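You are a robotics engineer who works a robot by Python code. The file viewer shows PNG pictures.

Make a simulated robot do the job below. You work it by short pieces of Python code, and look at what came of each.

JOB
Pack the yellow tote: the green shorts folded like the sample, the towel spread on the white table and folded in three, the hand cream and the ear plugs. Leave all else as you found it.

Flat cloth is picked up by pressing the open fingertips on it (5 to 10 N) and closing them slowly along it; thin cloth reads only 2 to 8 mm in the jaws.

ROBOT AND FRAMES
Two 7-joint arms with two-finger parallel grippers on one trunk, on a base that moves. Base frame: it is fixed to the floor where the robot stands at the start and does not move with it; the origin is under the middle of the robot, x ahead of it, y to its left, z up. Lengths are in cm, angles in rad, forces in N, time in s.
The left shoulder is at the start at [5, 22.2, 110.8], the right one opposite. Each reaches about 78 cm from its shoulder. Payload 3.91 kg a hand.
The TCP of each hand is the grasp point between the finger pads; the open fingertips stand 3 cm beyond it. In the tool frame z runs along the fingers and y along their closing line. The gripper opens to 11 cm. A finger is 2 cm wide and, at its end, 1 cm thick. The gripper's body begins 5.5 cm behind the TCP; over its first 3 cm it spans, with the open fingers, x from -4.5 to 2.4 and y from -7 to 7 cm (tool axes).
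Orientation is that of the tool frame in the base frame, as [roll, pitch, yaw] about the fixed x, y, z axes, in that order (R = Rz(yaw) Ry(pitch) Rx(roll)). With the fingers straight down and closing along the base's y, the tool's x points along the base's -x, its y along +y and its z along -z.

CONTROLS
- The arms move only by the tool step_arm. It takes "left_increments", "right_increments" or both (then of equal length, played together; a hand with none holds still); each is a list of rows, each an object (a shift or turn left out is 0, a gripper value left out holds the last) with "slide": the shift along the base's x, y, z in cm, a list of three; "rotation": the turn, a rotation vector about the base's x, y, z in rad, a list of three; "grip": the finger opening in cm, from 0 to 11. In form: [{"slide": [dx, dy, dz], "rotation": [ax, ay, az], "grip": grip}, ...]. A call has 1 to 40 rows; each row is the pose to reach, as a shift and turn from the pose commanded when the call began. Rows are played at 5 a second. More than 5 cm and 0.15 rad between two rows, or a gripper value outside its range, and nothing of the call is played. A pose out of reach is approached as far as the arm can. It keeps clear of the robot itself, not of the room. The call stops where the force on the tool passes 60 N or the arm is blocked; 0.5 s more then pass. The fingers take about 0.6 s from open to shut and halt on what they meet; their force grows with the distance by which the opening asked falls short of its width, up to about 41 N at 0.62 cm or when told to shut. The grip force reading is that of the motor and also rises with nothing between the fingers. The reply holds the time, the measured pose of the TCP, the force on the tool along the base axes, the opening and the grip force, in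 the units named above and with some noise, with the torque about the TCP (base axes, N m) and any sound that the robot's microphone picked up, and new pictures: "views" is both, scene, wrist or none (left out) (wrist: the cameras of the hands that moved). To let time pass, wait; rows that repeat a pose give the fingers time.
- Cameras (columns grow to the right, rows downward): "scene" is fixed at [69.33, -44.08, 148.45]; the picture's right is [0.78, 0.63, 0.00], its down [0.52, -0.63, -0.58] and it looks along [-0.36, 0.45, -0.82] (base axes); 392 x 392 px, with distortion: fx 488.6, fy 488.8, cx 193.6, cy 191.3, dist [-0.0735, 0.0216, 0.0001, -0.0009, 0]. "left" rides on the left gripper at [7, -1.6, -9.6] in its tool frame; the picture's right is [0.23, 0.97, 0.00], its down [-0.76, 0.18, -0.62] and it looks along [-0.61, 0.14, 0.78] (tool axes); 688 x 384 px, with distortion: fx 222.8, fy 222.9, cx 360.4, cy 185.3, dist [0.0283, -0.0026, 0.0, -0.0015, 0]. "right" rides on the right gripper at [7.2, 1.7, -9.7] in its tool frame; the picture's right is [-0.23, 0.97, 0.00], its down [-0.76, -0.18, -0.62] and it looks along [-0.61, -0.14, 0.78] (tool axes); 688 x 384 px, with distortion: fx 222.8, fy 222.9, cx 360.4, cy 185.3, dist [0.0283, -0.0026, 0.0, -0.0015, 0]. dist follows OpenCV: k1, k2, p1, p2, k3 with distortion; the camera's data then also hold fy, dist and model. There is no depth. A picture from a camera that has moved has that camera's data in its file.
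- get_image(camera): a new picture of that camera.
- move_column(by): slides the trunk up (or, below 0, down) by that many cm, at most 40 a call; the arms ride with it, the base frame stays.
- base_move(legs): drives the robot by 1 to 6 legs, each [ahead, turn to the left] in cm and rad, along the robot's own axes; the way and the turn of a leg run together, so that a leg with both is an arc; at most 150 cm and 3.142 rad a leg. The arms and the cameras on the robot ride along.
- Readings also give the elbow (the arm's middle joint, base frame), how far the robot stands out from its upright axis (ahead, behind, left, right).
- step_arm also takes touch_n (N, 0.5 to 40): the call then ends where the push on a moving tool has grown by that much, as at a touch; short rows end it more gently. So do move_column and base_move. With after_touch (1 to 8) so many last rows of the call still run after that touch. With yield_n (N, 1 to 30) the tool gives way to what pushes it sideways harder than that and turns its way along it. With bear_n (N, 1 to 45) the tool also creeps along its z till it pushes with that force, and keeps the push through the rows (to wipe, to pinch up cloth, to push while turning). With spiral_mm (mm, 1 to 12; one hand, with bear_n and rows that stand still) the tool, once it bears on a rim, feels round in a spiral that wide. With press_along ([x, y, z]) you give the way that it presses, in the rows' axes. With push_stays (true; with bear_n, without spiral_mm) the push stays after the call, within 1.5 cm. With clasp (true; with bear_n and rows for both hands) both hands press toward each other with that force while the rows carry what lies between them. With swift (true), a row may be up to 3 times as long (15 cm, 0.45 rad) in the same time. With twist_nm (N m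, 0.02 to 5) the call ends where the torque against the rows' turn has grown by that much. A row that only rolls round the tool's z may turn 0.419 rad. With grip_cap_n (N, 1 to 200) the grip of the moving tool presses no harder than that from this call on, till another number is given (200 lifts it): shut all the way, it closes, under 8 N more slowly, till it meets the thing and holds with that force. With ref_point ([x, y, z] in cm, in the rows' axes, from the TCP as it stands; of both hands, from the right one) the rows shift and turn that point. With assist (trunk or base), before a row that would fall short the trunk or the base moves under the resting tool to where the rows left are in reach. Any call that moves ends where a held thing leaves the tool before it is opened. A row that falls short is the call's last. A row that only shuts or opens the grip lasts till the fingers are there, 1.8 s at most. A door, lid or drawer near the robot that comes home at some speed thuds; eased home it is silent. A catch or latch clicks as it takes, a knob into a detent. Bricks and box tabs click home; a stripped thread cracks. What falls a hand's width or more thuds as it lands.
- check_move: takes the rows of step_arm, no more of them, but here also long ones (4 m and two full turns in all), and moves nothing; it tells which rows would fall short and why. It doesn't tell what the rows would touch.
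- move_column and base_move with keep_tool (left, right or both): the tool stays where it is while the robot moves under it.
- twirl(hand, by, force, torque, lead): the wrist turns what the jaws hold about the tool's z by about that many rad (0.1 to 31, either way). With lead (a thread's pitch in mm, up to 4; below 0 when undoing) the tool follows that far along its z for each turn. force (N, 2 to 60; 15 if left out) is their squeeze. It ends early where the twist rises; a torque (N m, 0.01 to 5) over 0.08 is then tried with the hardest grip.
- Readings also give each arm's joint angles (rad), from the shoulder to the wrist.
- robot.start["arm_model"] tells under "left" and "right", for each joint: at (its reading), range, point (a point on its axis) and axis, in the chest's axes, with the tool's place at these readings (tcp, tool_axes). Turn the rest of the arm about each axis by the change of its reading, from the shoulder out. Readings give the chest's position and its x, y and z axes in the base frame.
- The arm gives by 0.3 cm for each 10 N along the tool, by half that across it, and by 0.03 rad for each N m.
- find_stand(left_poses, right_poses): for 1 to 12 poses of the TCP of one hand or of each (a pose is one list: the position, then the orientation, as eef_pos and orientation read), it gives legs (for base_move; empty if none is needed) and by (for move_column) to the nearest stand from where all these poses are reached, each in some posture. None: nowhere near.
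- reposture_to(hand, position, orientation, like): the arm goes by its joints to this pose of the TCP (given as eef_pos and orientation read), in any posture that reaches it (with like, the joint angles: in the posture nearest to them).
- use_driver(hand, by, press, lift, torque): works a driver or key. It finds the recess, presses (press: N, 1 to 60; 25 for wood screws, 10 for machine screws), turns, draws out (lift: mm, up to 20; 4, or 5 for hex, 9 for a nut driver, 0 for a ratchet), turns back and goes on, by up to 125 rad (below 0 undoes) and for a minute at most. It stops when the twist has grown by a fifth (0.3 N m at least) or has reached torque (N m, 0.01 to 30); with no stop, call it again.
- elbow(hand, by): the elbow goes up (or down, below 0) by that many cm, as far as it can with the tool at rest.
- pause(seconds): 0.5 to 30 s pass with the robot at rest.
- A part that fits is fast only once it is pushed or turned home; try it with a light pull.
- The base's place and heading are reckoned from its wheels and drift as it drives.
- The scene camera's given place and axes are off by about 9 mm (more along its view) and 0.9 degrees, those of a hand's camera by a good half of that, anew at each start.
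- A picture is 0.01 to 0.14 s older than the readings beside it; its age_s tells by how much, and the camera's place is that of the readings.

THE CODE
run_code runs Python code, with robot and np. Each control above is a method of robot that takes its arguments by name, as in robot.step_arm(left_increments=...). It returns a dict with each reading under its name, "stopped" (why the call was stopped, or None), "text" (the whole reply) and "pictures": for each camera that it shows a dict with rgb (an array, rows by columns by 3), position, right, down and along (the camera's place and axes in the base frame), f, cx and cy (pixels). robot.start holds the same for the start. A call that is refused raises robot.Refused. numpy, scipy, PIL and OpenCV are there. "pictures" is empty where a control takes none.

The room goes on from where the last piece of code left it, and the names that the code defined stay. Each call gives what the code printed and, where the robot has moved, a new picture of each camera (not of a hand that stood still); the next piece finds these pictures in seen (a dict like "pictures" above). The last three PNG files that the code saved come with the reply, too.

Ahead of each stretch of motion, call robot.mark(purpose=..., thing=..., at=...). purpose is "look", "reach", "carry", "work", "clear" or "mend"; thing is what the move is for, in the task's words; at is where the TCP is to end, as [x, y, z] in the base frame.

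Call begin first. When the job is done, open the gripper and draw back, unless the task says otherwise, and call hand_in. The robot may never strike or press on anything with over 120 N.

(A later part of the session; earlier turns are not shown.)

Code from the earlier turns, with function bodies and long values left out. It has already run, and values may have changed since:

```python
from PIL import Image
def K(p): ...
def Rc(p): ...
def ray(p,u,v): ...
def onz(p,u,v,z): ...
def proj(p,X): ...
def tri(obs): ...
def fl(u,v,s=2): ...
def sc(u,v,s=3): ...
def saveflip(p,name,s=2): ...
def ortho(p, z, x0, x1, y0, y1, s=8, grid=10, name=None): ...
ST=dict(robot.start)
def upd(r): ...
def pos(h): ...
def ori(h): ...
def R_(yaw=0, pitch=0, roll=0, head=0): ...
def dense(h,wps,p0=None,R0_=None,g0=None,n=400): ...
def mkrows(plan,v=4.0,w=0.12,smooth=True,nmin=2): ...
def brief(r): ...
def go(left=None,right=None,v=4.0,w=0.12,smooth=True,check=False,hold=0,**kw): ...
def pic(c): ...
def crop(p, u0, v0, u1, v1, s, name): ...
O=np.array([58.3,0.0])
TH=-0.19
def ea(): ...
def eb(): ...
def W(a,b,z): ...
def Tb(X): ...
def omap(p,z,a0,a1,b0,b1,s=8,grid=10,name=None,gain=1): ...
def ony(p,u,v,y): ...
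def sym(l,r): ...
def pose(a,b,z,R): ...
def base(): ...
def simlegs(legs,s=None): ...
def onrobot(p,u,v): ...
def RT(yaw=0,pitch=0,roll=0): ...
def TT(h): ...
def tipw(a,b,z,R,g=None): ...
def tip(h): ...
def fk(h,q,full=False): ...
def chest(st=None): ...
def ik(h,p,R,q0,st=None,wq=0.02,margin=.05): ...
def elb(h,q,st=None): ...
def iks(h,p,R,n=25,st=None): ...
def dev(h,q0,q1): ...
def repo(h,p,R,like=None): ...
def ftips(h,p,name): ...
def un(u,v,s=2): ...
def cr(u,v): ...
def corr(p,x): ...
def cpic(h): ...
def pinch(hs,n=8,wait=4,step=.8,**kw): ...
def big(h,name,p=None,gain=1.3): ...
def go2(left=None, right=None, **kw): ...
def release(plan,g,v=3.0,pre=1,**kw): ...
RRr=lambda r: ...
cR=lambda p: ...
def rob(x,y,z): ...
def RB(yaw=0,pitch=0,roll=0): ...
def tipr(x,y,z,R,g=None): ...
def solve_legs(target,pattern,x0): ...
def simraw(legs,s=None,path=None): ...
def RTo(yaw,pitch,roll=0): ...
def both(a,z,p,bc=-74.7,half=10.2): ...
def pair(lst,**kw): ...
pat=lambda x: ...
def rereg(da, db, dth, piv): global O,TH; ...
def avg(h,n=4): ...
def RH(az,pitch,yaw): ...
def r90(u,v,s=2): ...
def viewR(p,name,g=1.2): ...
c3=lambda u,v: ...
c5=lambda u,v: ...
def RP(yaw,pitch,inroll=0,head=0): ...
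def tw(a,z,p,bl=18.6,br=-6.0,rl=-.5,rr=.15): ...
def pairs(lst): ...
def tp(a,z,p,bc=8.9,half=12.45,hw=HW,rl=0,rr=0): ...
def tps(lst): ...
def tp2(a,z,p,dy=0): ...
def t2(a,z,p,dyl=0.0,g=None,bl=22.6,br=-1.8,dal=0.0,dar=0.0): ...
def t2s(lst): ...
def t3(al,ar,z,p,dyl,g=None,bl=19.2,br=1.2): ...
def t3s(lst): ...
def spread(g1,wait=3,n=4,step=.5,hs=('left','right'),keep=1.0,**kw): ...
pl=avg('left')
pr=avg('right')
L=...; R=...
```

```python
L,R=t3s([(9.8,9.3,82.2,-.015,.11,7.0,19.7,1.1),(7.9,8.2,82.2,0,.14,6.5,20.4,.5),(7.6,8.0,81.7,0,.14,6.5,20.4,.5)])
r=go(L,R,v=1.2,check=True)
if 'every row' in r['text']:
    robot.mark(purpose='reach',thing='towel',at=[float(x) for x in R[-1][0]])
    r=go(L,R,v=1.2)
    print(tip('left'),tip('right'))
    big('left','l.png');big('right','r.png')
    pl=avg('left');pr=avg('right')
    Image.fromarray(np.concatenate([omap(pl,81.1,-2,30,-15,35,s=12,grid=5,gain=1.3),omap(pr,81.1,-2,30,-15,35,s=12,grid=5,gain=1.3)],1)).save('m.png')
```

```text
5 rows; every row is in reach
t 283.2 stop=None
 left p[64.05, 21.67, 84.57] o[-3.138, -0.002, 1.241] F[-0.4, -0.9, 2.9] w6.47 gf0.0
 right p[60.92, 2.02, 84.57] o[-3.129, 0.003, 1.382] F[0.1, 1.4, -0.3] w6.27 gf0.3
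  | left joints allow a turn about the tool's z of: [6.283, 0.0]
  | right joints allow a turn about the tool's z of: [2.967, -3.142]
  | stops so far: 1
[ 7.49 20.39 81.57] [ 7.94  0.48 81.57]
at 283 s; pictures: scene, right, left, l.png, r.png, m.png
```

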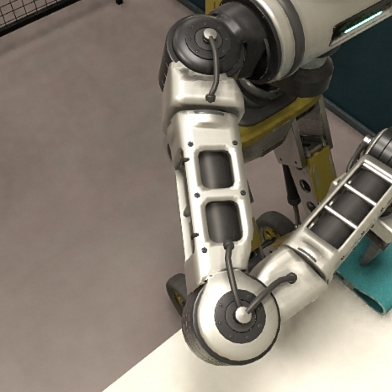

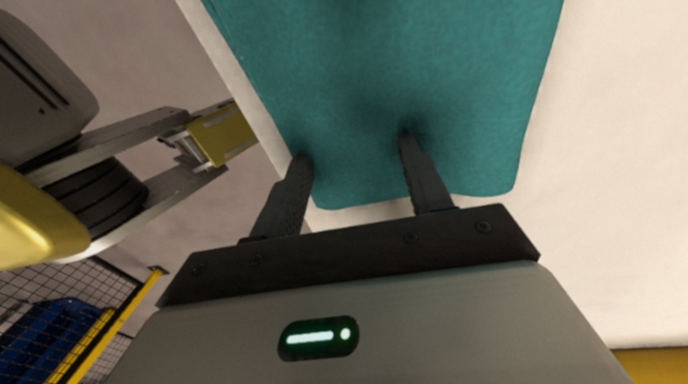

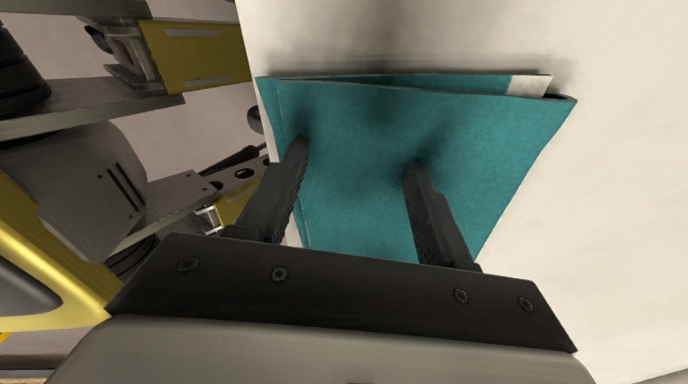

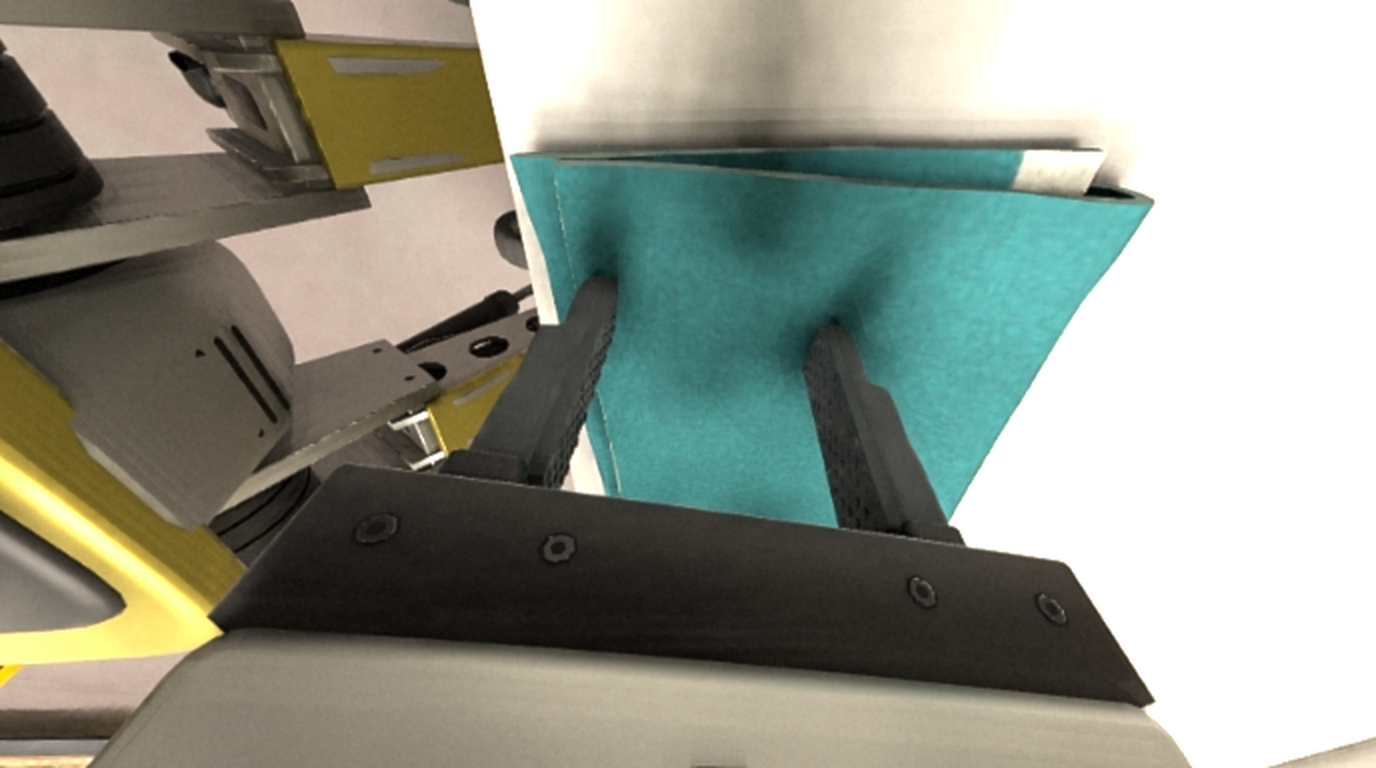

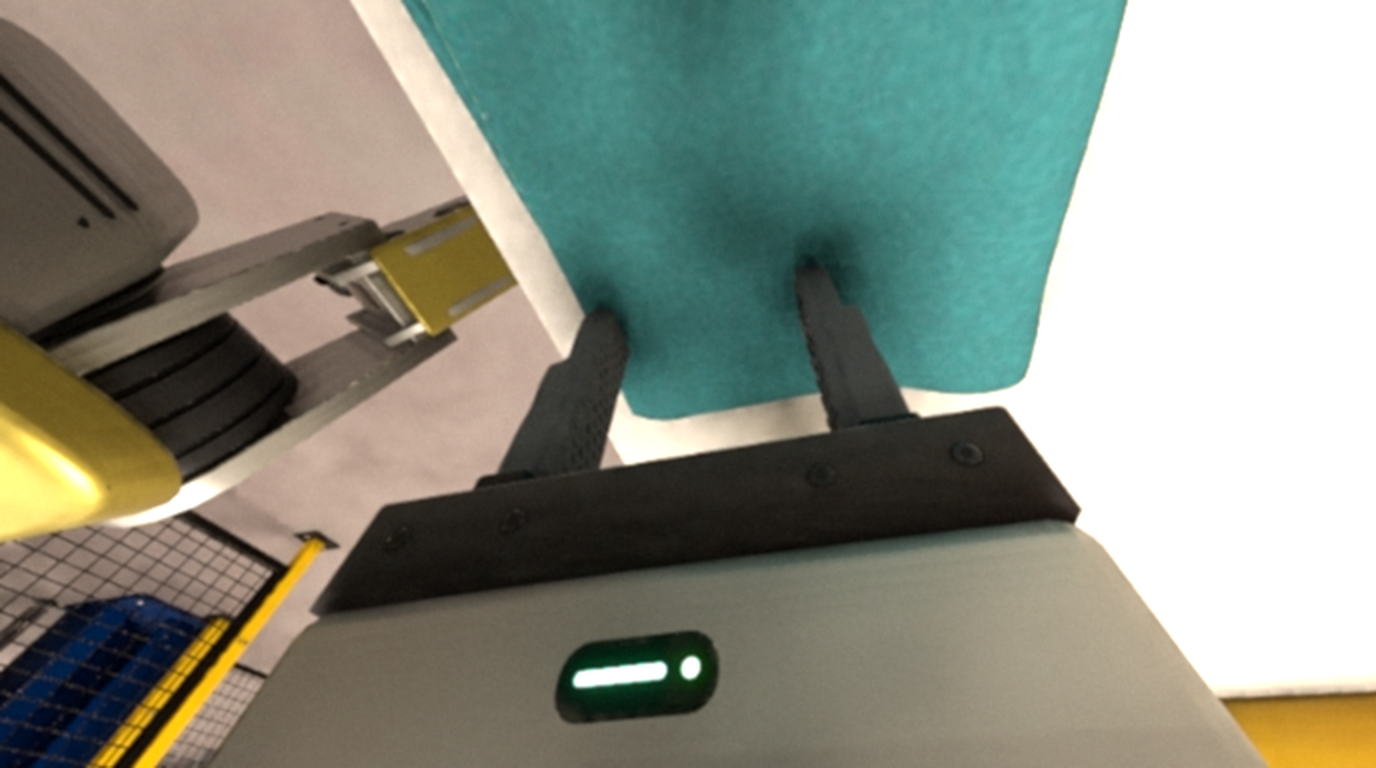

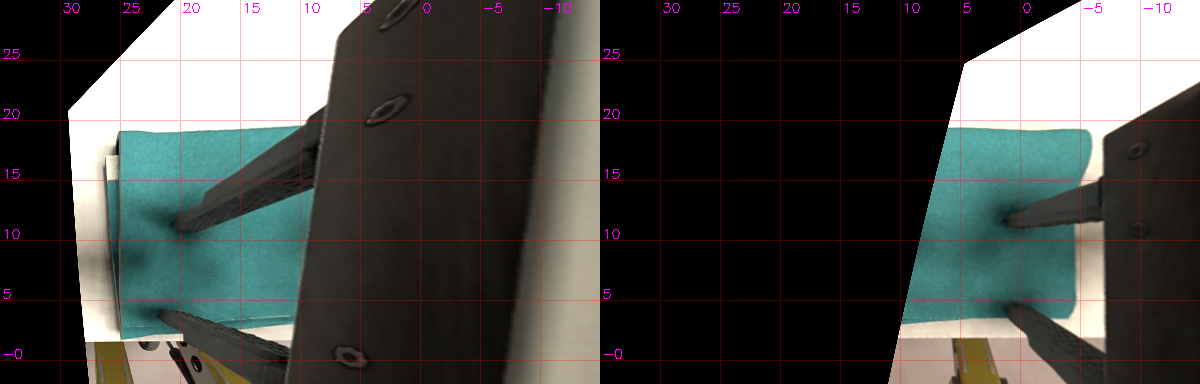

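```python
robot.mark(purpose='reach',thing='towel',at=[float(x) for x in pos('right')])
r=pinch(['left','right'],n=8,wait=3,step=.65)
big('left','l.png');big('right','r.png')
pl=avg('left');pr=avg('right')
Image.fromarray(np.concatenate([omap(pl,81.1,-2,30,-15,35,s=12,grid=5,gain=1.3),omap(pr,81.1,-2,30,-15,35,s=12,grid=5,gain=1.3)],1)).save('m.png')
```

```text
t 288.7 stop=None
 left p[64.08, 21.6, 84.08] o[-3.14, 0.005, 1.244] F[-2.2, -2.3, 7.3] w1.08 gf40.4
 right p[60.94, 2.08, 83.95] o[-3.136, -0.007, 1.388] F[1.0, 2.3, 7.2] w1.1 gf39.2
  | left joints allow a turn about the tool's z of: [6.283, 0.0]
  | right joints allow a turn about the tool's z of: [2.967, -3.142]
  | stops so far: 1
[array([ 7.53, 20.3 , 81.08]), array([ 7.97,  0.57, 80.95])]
at 289 s; pictures: scene, right, left, l.png, r.png, m.png
```

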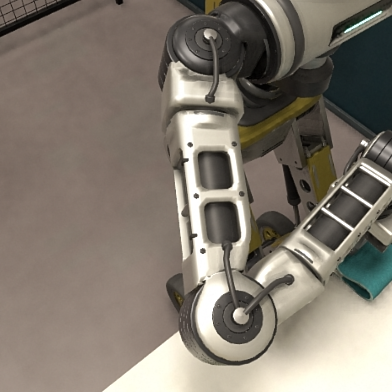

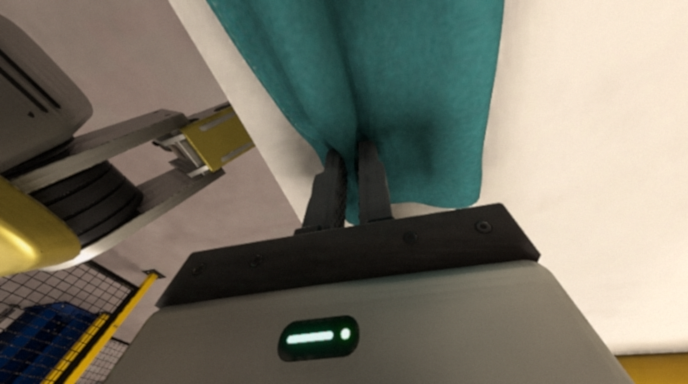

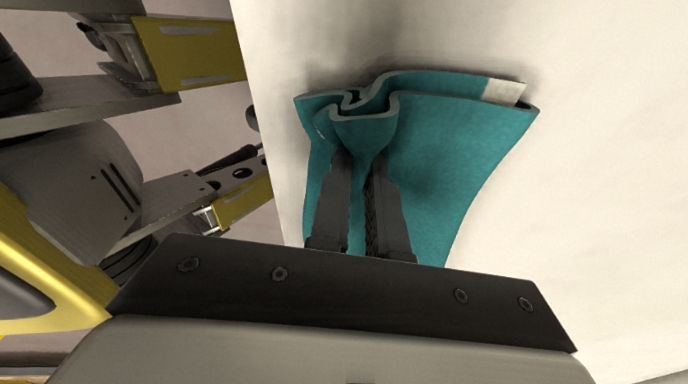

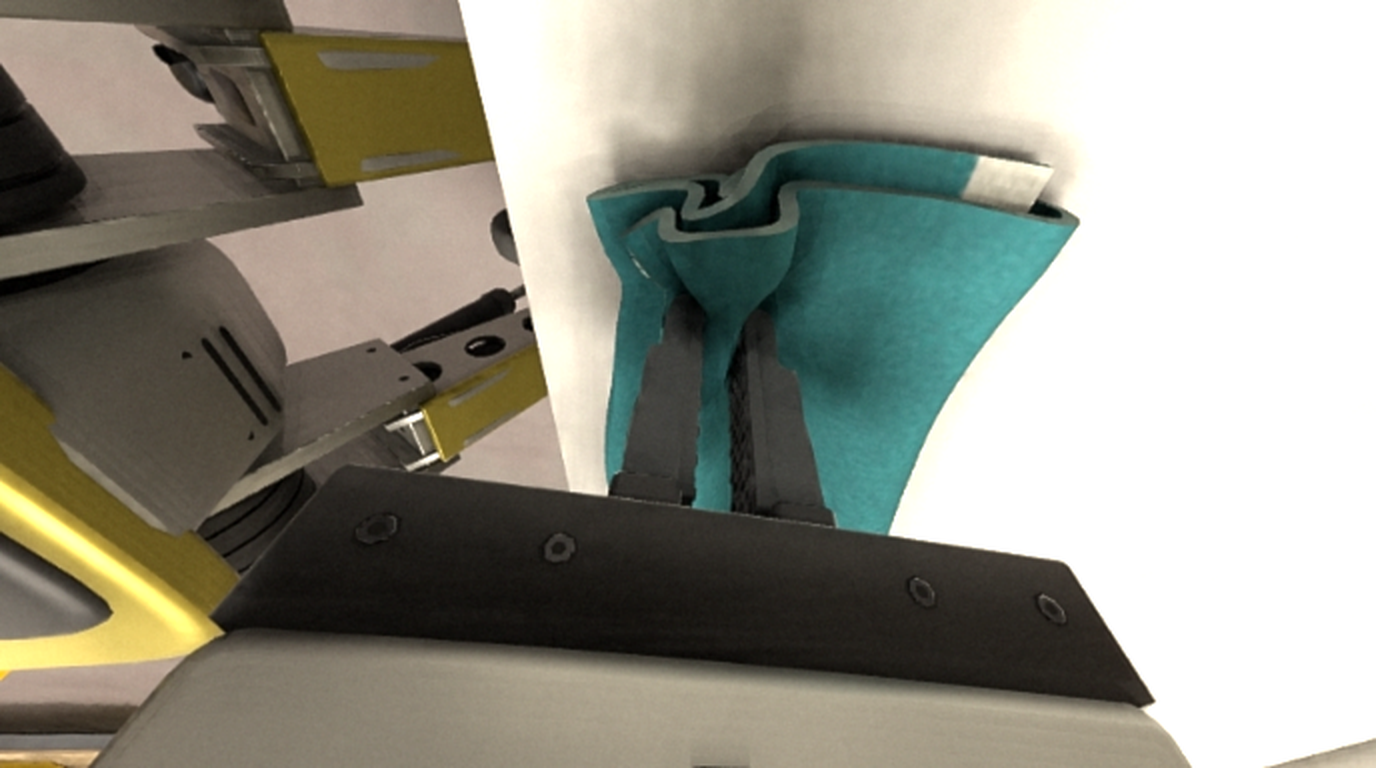

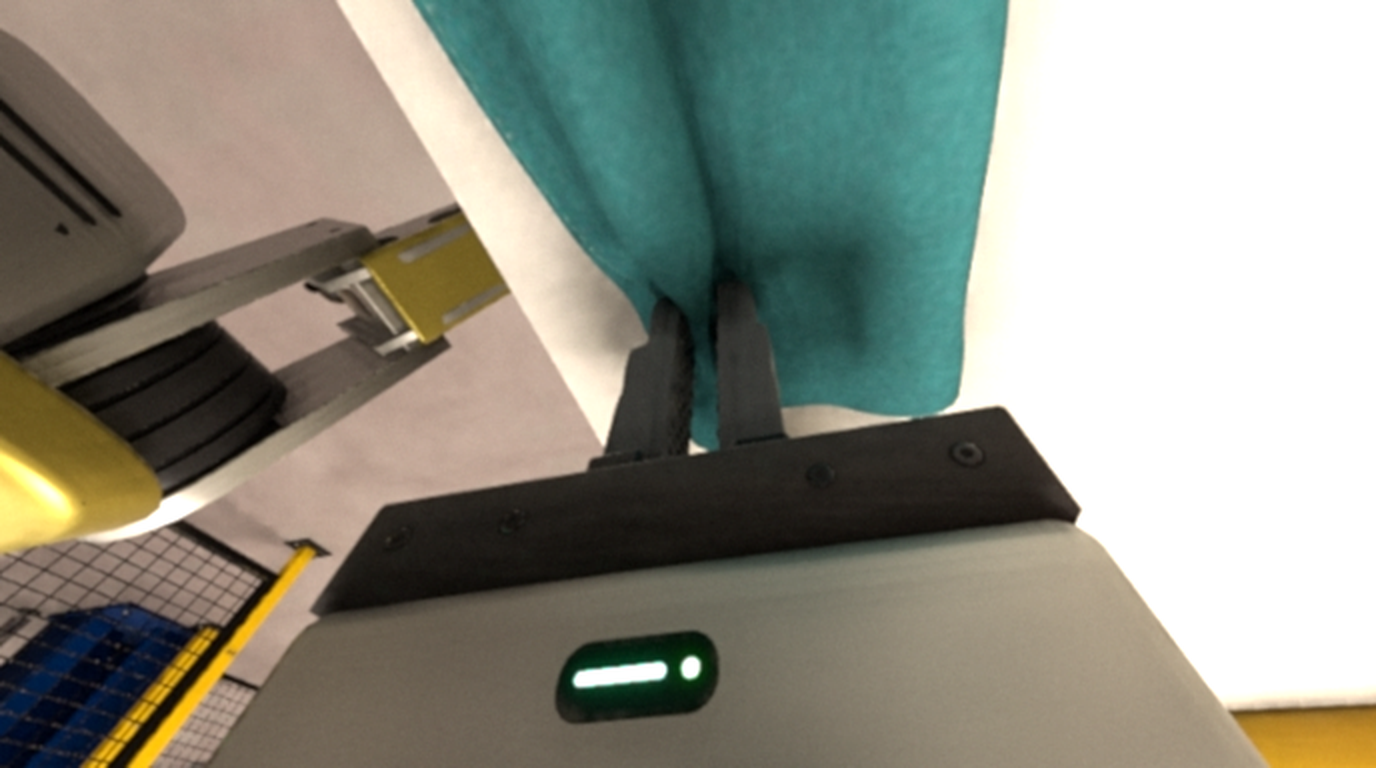

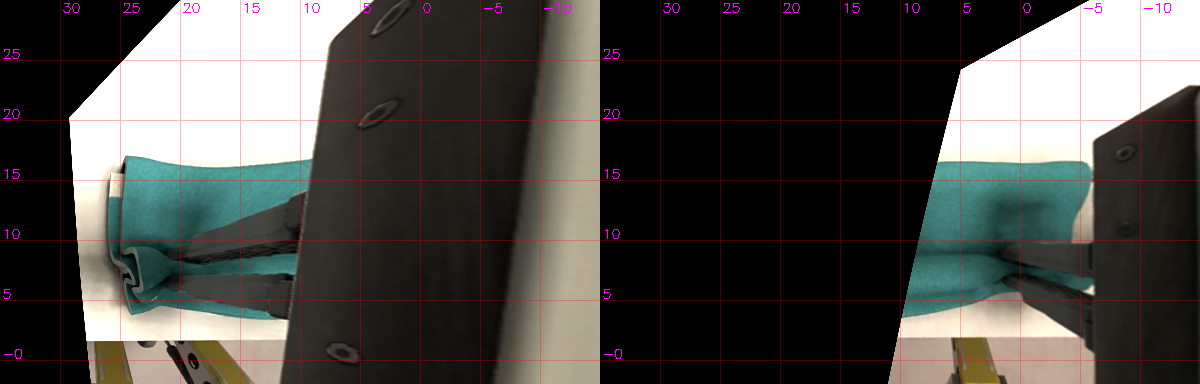

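```python
def t4(a,z,p,dy=.14,bc=10.43,g=None): return t3(a-.22,a+.22,z,p,dy,g,bc+9.87,bc-9.87)
def t4s(lst):
    ws=[t4(*x) for x in lst];return [w[0] for w in ws],[w[1] for w in ws]
L,R=t4s([(9.5,84,-.02),(12,87.5,-.03)])
r=go2(L,R,v=2,check=True)
for (a,z,p) in ((22,103,0),(24,103,0.2),(26,103,0.3),(28,103,0.1)):
    L2,R2=t4s([(9.5,84,-.02),(12,87.5,-.03),(a-5,95,p*.5),(a,z,p)])
    print(a,z,p);go2(L2,R2,check=True)
if 'every row' in r['text']:
    robot.mark(purpose='carry',thing='towel',at=[float(x) for x in R[-1][0]])
    r=go2(L,R,v=2)
    big('left','l.png');big('right','r.png')
```

```text
5 rows; every row is in reach
22 103 0
10 rows; every row is in reach
24 103 0.2
11 rows; every row is in reach
26 103 0.3
11 rows; every row is in reach
28 103 0.1
12 rows; every row is in reach
t 290.0 stop=None
 left p[68.44, 20.83, 90.24] o[-3.11, 0.004, 1.244] F[-2.4, -2.7, -1.5] w1.07 gf40.4
 right p[65.12, 1.26, 90.24] o[-3.108, 0.0, 1.391] F[-0.8, 3.0, -2.9] w1.09 gf38.5
  | left joints allow a turn about the tool's z of: [5.934, 0.0]
  | right joints allow a turn about the tool's z of: [2.967, -2.967]
  | stops so far: 1
tips [11.87 20.35 87.24] [12.14  0.5  87.24]
at 290 s; pictures: scene, right, left, l.png, r.png
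```

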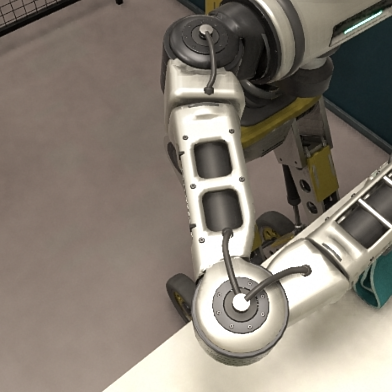

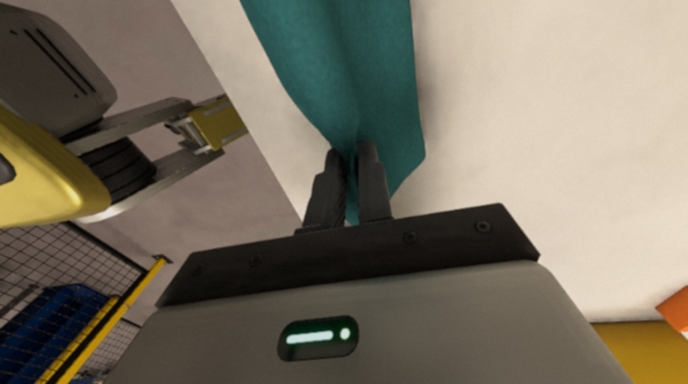

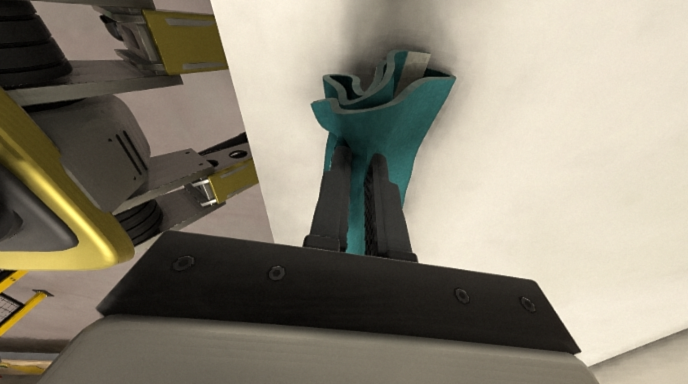

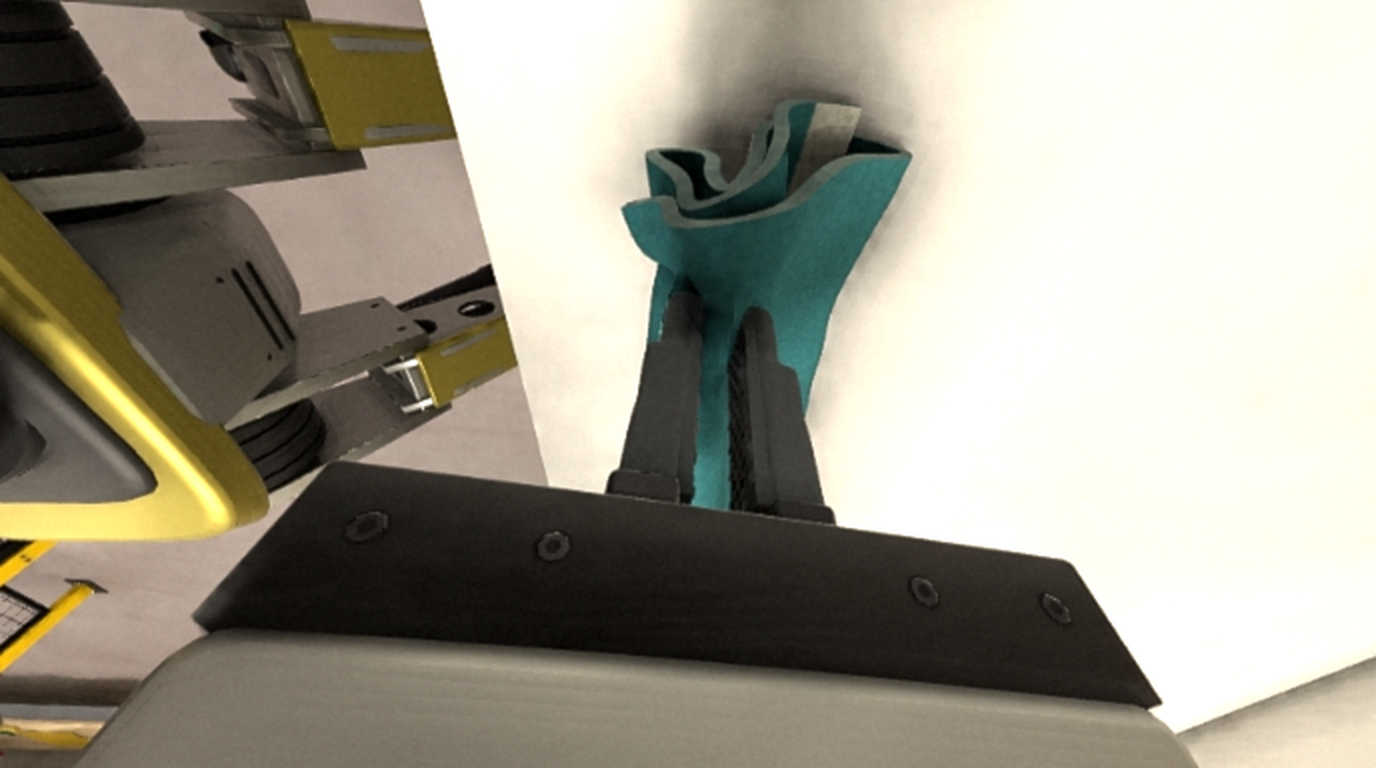

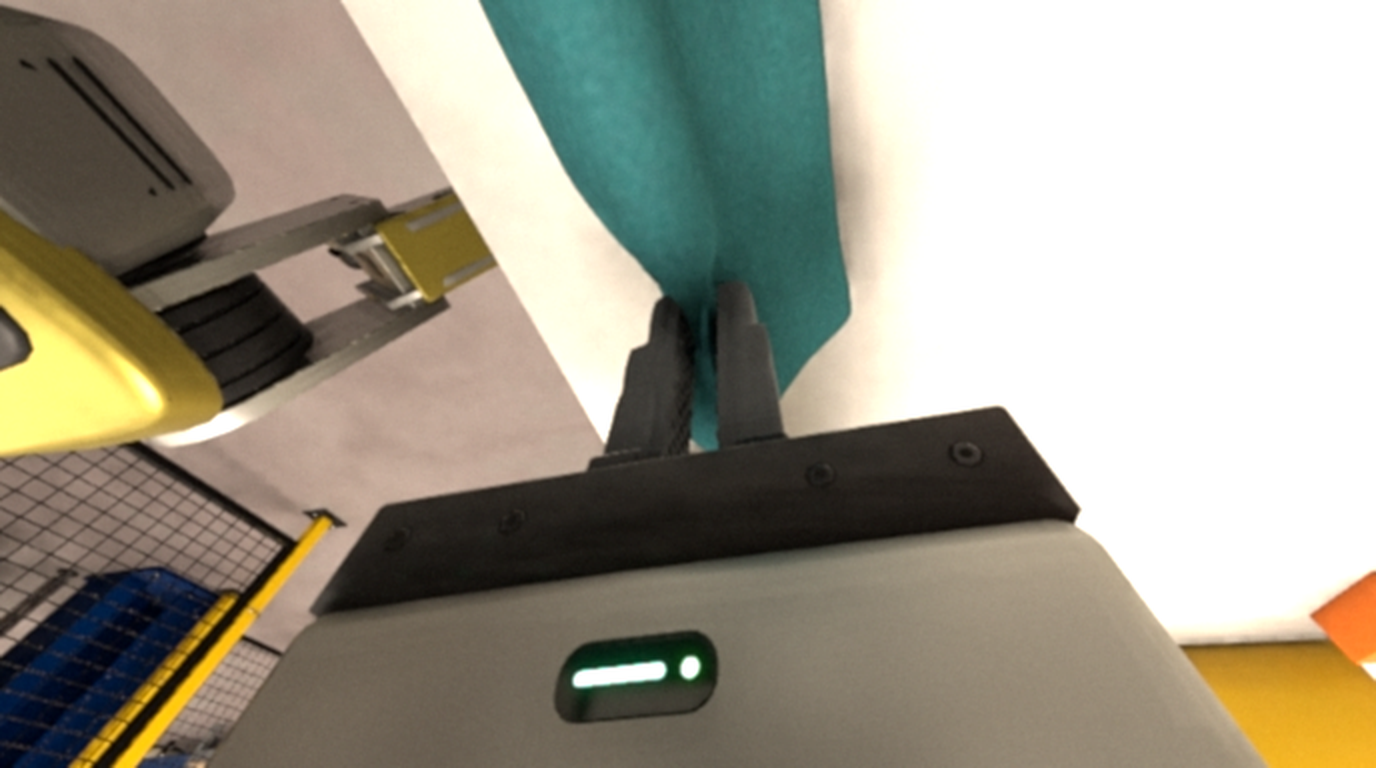

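```python
L,R=t4s([(19,95.5,.03),(26,104.5,.1)])
r=go2(L,R,v=3,check=True)
if 'every row' in r['text']:
    robot.mark(purpose='carry',thing='towel',at=[float(x) for x in R[-1][0]])
    r=go2(L,R,v=3)
    big('left','l.png');big('right','r.png')
h0=base()[2]
pat=lambda x:[[x[0],0],[3,-np.pi/2-h0+x[2]*0],[x[1],0],[20,np.pi/2+x[2]],[6.5,0]]
legs=solve_legs((-17.5,-73.5,0),pat,[-23,65,0]);print(legs)
pp=[];print(simraw(legs,path=pp));print(pp);print(ST['stands out'])
```

```text
9 rows; every row is in reach
t 292.3 stop=None
 left p[81.61, 18.31, 107.45] o[3.049, -0.019, 1.251] F[-3.7, -1.6, -2.2] w1.07 gf40.7
 right p[78.68, -1.13, 107.41] o[3.051, 0.005, 1.384] F[-0.4, 1.5, -3.3] w1.08 gf38.6
  | left joints allow a turn about the tool's z of: [5.585, -0.349]
  | right joints allow a turn about the tool's z of: [3.491, -2.618]
  | stops so far: 1
tips [ 25.66  20.27 104.46] [ 26.28   0.59 104.42]
[[-20.82, 0.0], [3.0, -1.537], [69.64, 0.0], [20.0, 1.571], [6.5, 0.0]]
[-1.75121650e+01 -7.35004707e+01 -1.02695630e-15]
[(np.float64(-23.0), np.float64(10.3), np.float64(-0.03)), (np.float64(-28.2), np.float64(10.5), np.float64(-0.03)), (np.float64(-33.4), np.float64(10.7), np.float64(-0.03)), (np.float64(-38.6), np.float64(10.8), np.float64(-0.03)), (np.float64(-37.9), np.float64(10.7), np.float64(-0.42)), (np.float64(-37.3), np.float64(10.2), np.float64(-0.8)), (np.float64(-36.9), np.float64(9.6), np.float64(-1.19)), (np.float64(-36.7), np.float64(8.9), np.float64(-1.57)), (np.float64(-36.7), np.float64(-8.5), np.float64(-1.57)), (np.float64(-36.7), np.float64(-25.9), np.float64(-1.57)), (np.float64(-36.7), np.float64(-43.4), np.float64(-1.57)), (np.float64(-36.7), np.float64(-60.8), np.float64(-1.57)), (np.float64(-35.8), np.float64(-65.6), np.float64(-1.18)), (np.float64(-33.0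), np.float64(-69.8), np.float64(-0.79)), (np.float64(-28.9), np.float64(-72.5), np.float64(-0.39)), (np.float64(-24.0), np.float64(-73.5), np.float64(-0.0)), (np.float64(-22.4), np.float64(-73.5), np.float64(-0.0)), (np.float64(-20.8), np.float64(-73.5), np.float64(-0.0)), (np.float64(-19.1), np.float64(-73.5), np.float64(-0.0)), (np.float64(-17.5), np.float64(-73.5), np.float64(-0.0))]
[49.0, 29.0, 43.0, 40.0]
at 293 s; pictures: scene, right, left, l.png, r.png
```

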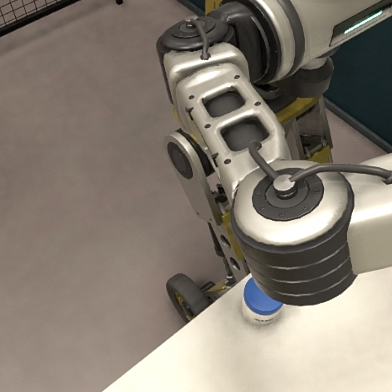

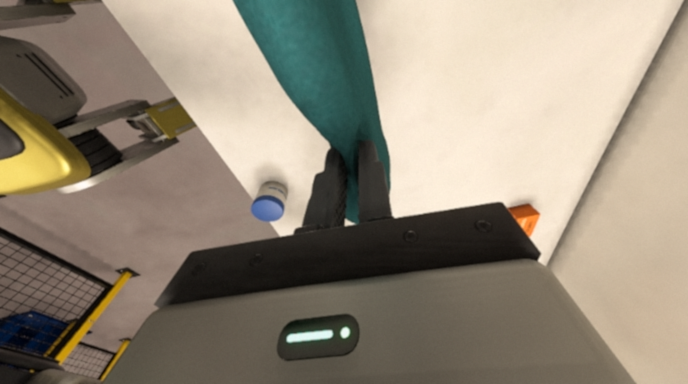

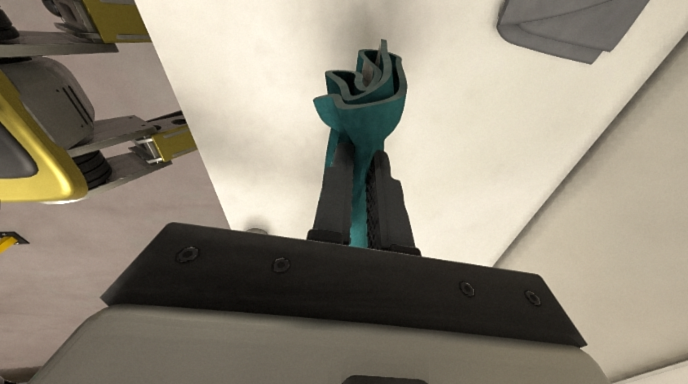

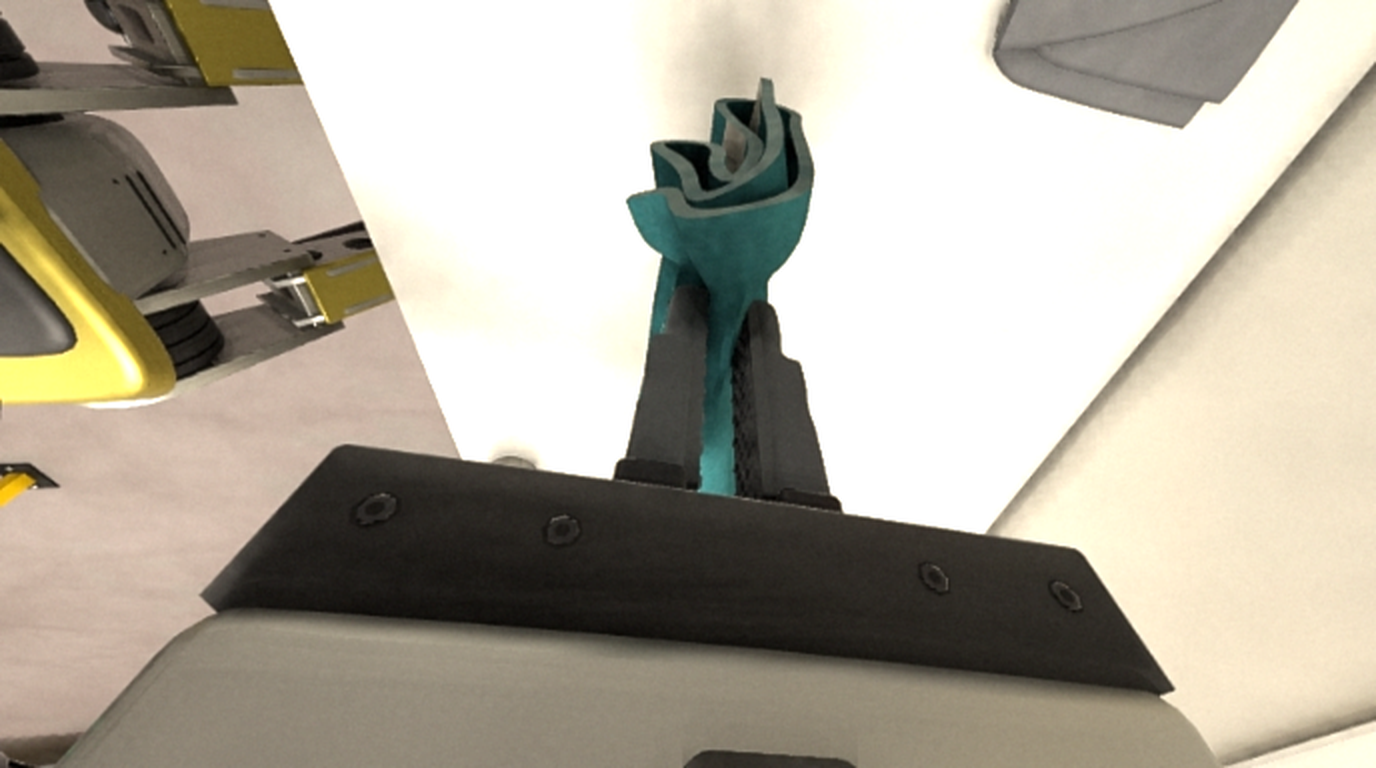

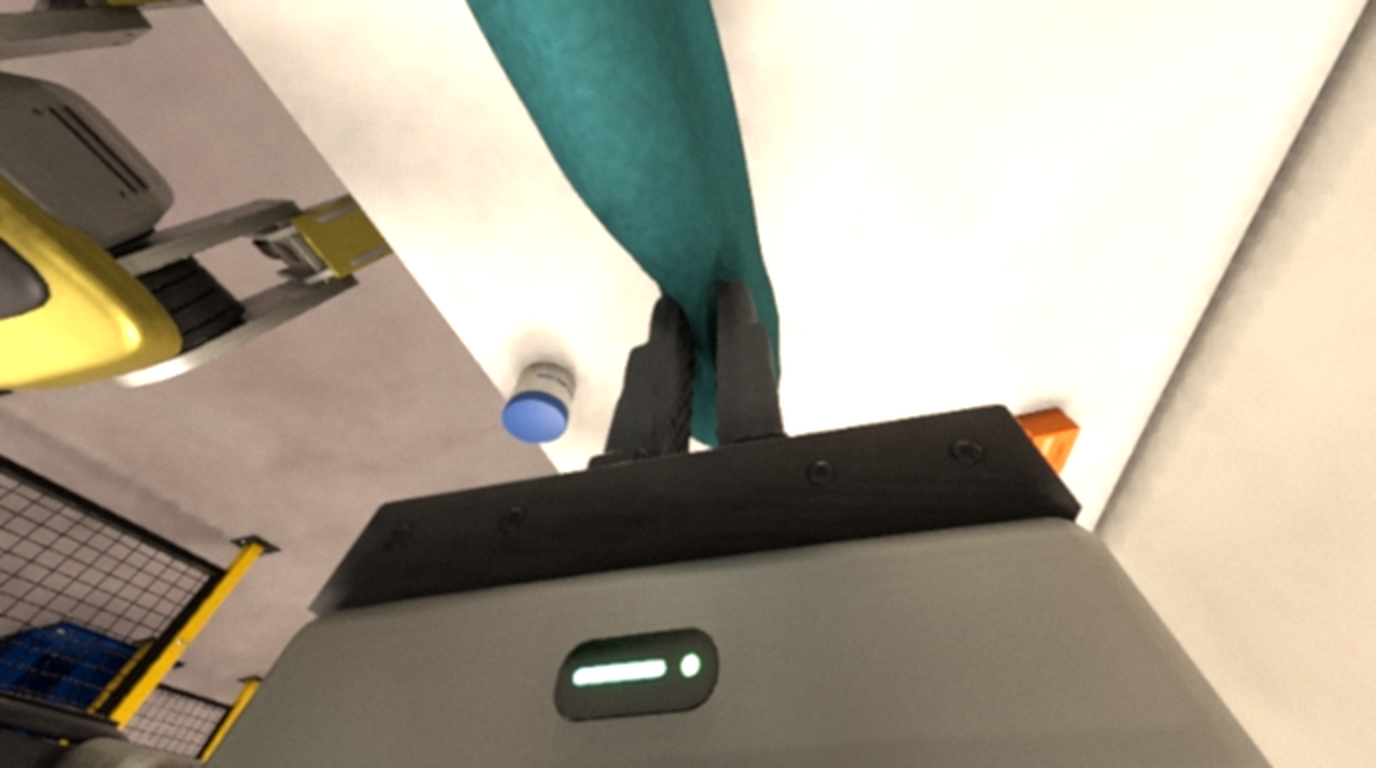

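```python
PJ=avg('right');PJs=pic('scene');O_old,TH_old=O.copy(),TH
robot.mark(purpose='carry',thing='towel',at=[float(x) for x in W(26.5,-83,107.4)])
r=upd(robot.base_move(legs=legs));brief(r);print(base(),tip('left'),tip('right'))
pl=avg('left');pr=avg('right')
big('left','l.png',pl);big('right','r.png',pr)
Image.fromarray(np.concatenate([omap(pl,90.3,-10,75,-110,-30,s=8,grid=10,gain=1.2),omap(pr,90.3,-10,75,-110,-30,s=8,grid=10,gain=1.2)],1)).save('m.png')
```

```text
t 307.0 stop=None
 left p[61.23, -64.84, 107.42] o[3.042, -0.017, 1.26] F[-2.3, -2.5, 0.0] w1.0 gf39.3
 right p[58.41, -84.35, 107.38] o[3.039, 0.005, 1.389] F[0.2, 3.1, -1.8] w1.05 gf37.1
  | stops so far: 1
[-2.274e+01 -7.600e+01 -2.400e-02] [ 20.68 -65.2  104.44] [ 21.45 -84.93 104.4 ]
at 307 s; pictures: scene, right, left, l.png, r.png, m.png
```

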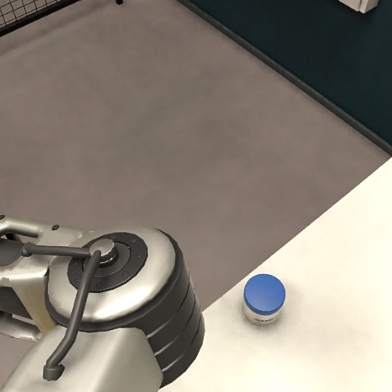

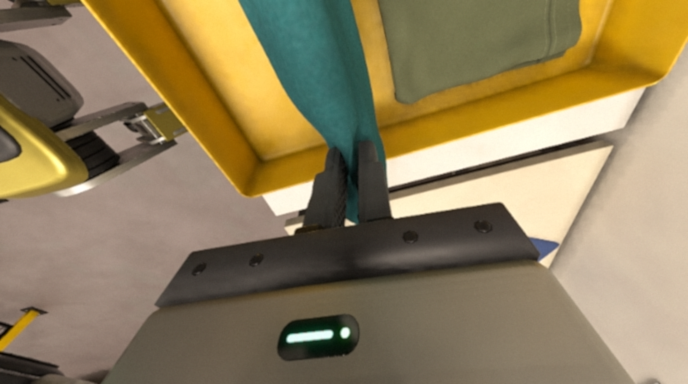

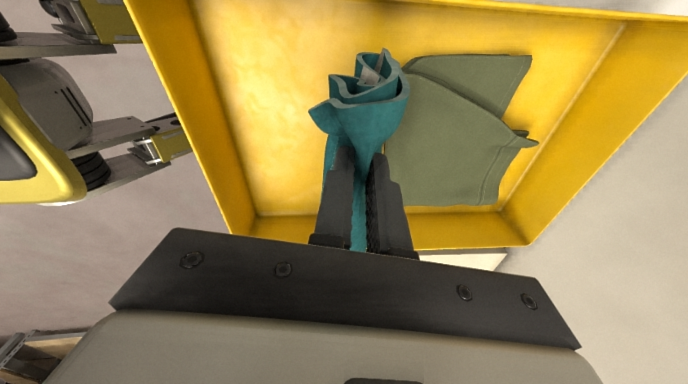

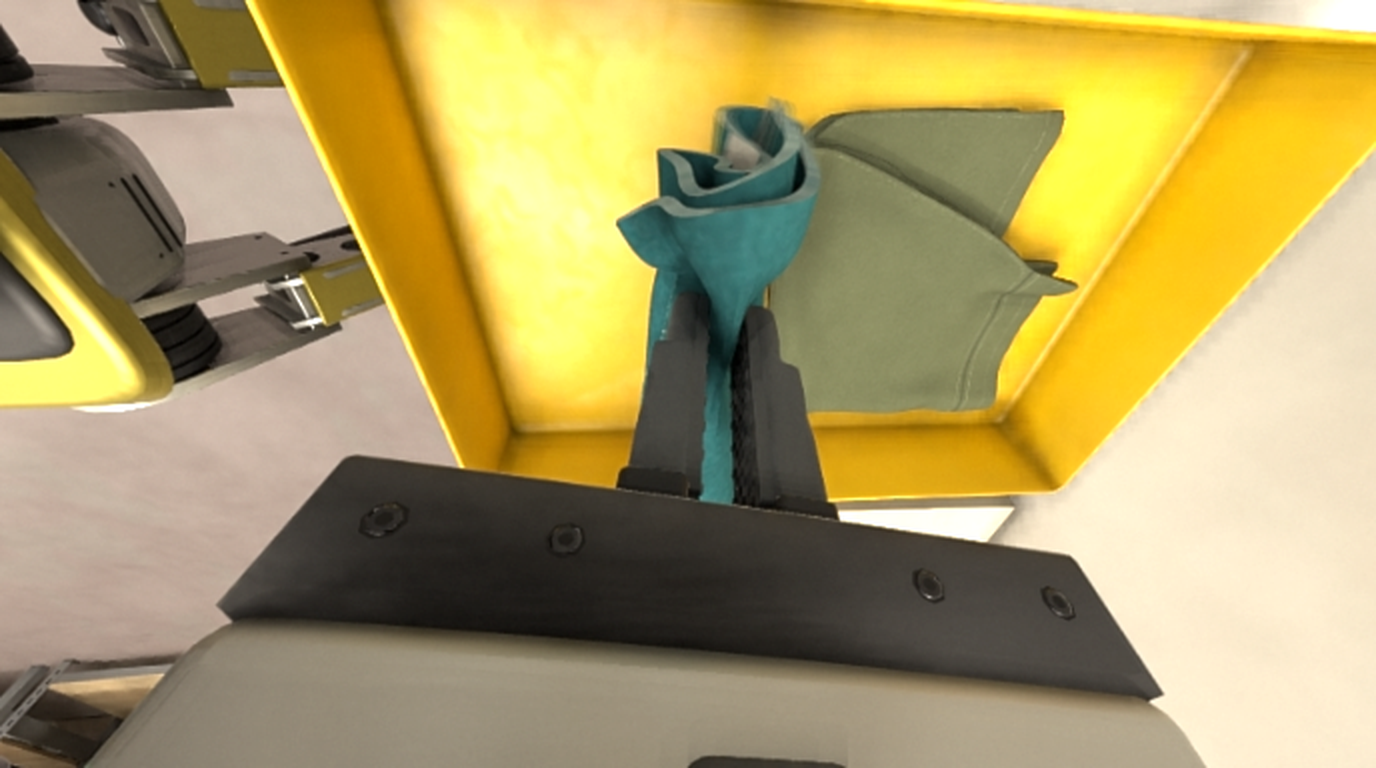

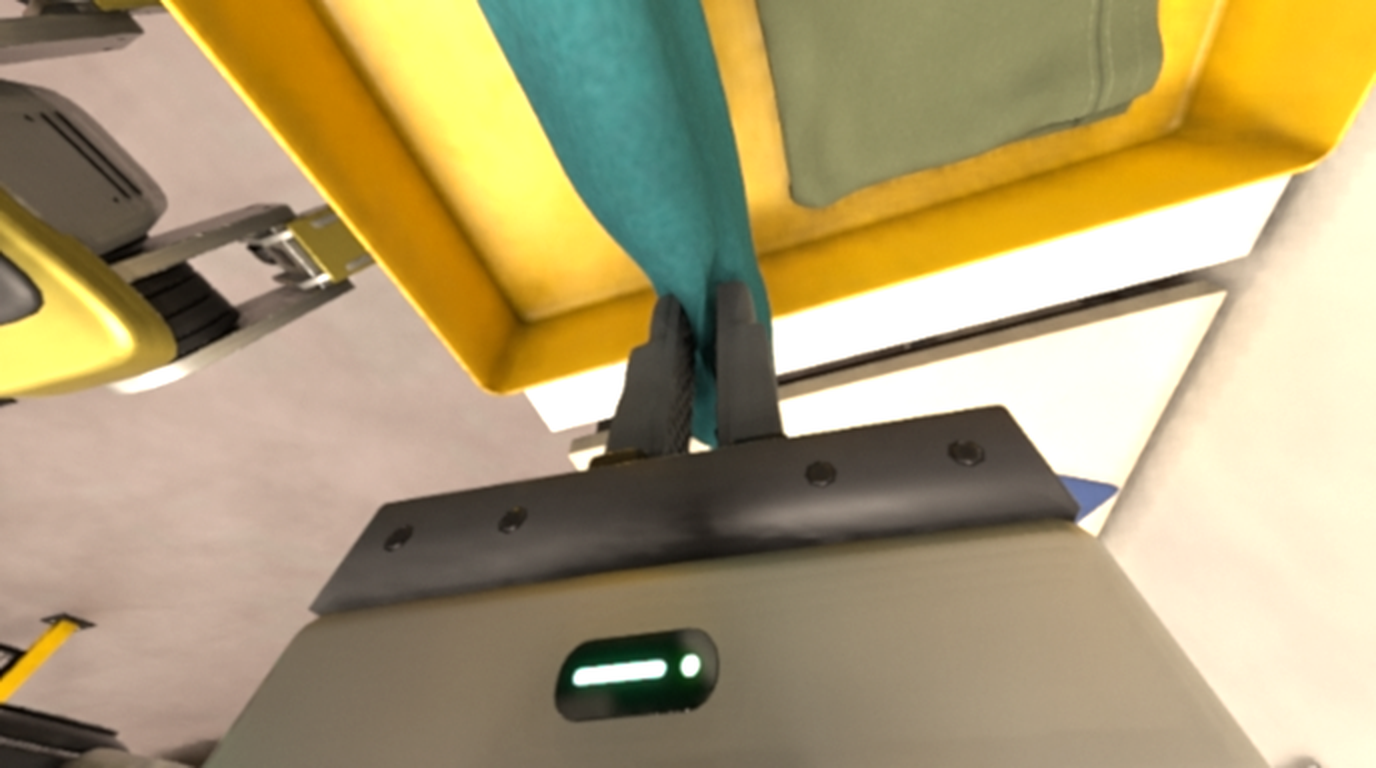

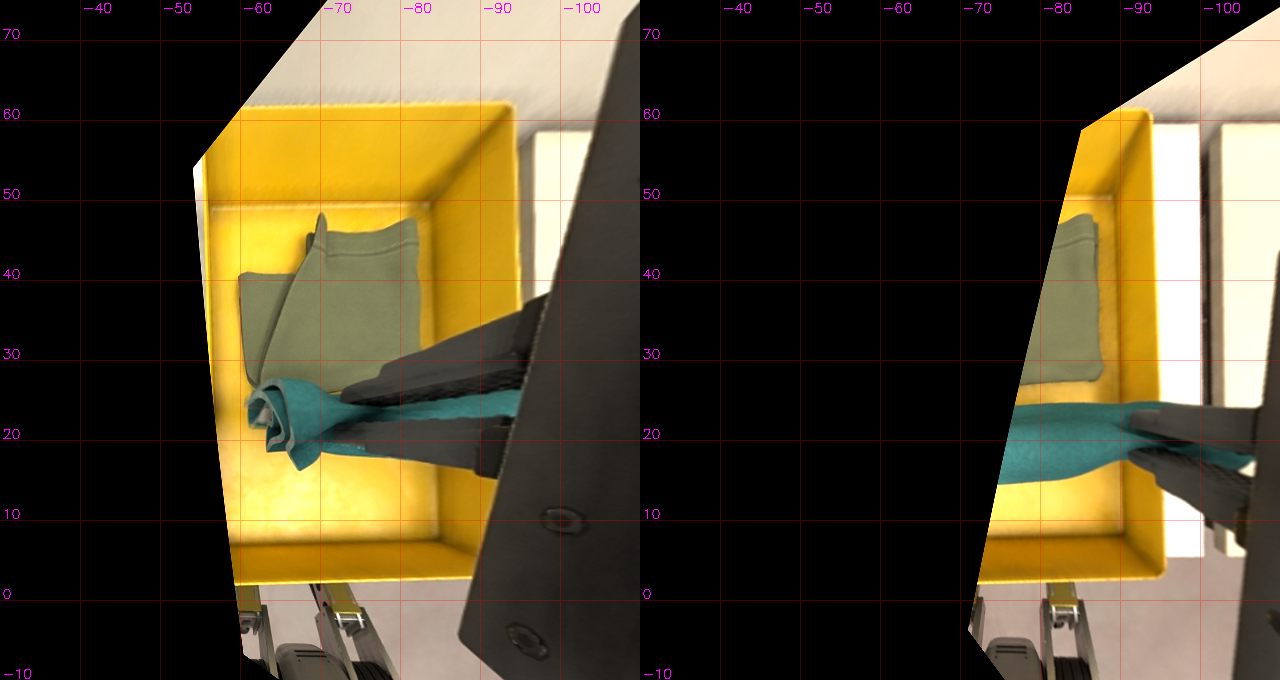

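```python
rereg(-1.2,-2.0,0.025,(33.25,-73.3))
print(base(),tip('left'),tip('right'))
b0=base()
legs=[[round(-14.8-b0[0],2),round(-b0[2],3)]];print(legs)
robot.mark(purpose='carry',thing='towel',at=[float(x) for x in W(29,-82.5,107.4)])
r=upd(robot.base_move(legs=legs));brief(r);print(base(),tip('left'),tip('right'))
pl=avg('left');pr=avg('right')
Image.fromarray(np.concatenate([omap(pl,90.3,-10,75,-110,-30,s=8,grid=10,gain=1.1),omap(pr,90.3,-10,75,-110,-30,s=8,grid=10,gain=1.1)],1)).save('m.png')
Image.fromarray(np.concatenate([omap(pl,80.4,-5,70,-100,-45,s=11,grid=5,gain=1.1),omap(pr,80.4,-5,70,-100,-45,s=11,grid=5,gain=1.1)],1)).save('m2.png')
```

```text
[-2.154e+01 -7.263e+01 -4.900e-02] [ 22.14 -62.92 104.44] [ 22.41 -82.66 104.4 ]
[[np.float64(6.74), np.float64(0.049)]]
t 308.4 stop=None
 left p[67.67, -64.06, 107.4] o[3.042, -0.017, 1.3] F[-1.1, -1.5, 0.0] w1.0 gf38.9
 right p[65.79, -83.63, 107.36] o[3.039, 0.004, 1.429] F[0.9, 2.9, -1.6] w1.04 gf36.5
  | stops so far: 1
[-1.472e+01 -7.226e+01 -5.000e-03] [ 28.38 -61.13 104.42] [ 29.59 -80.78 104.38]
at 309 s; pictures: scene, right, left, m.png, m2.png
```

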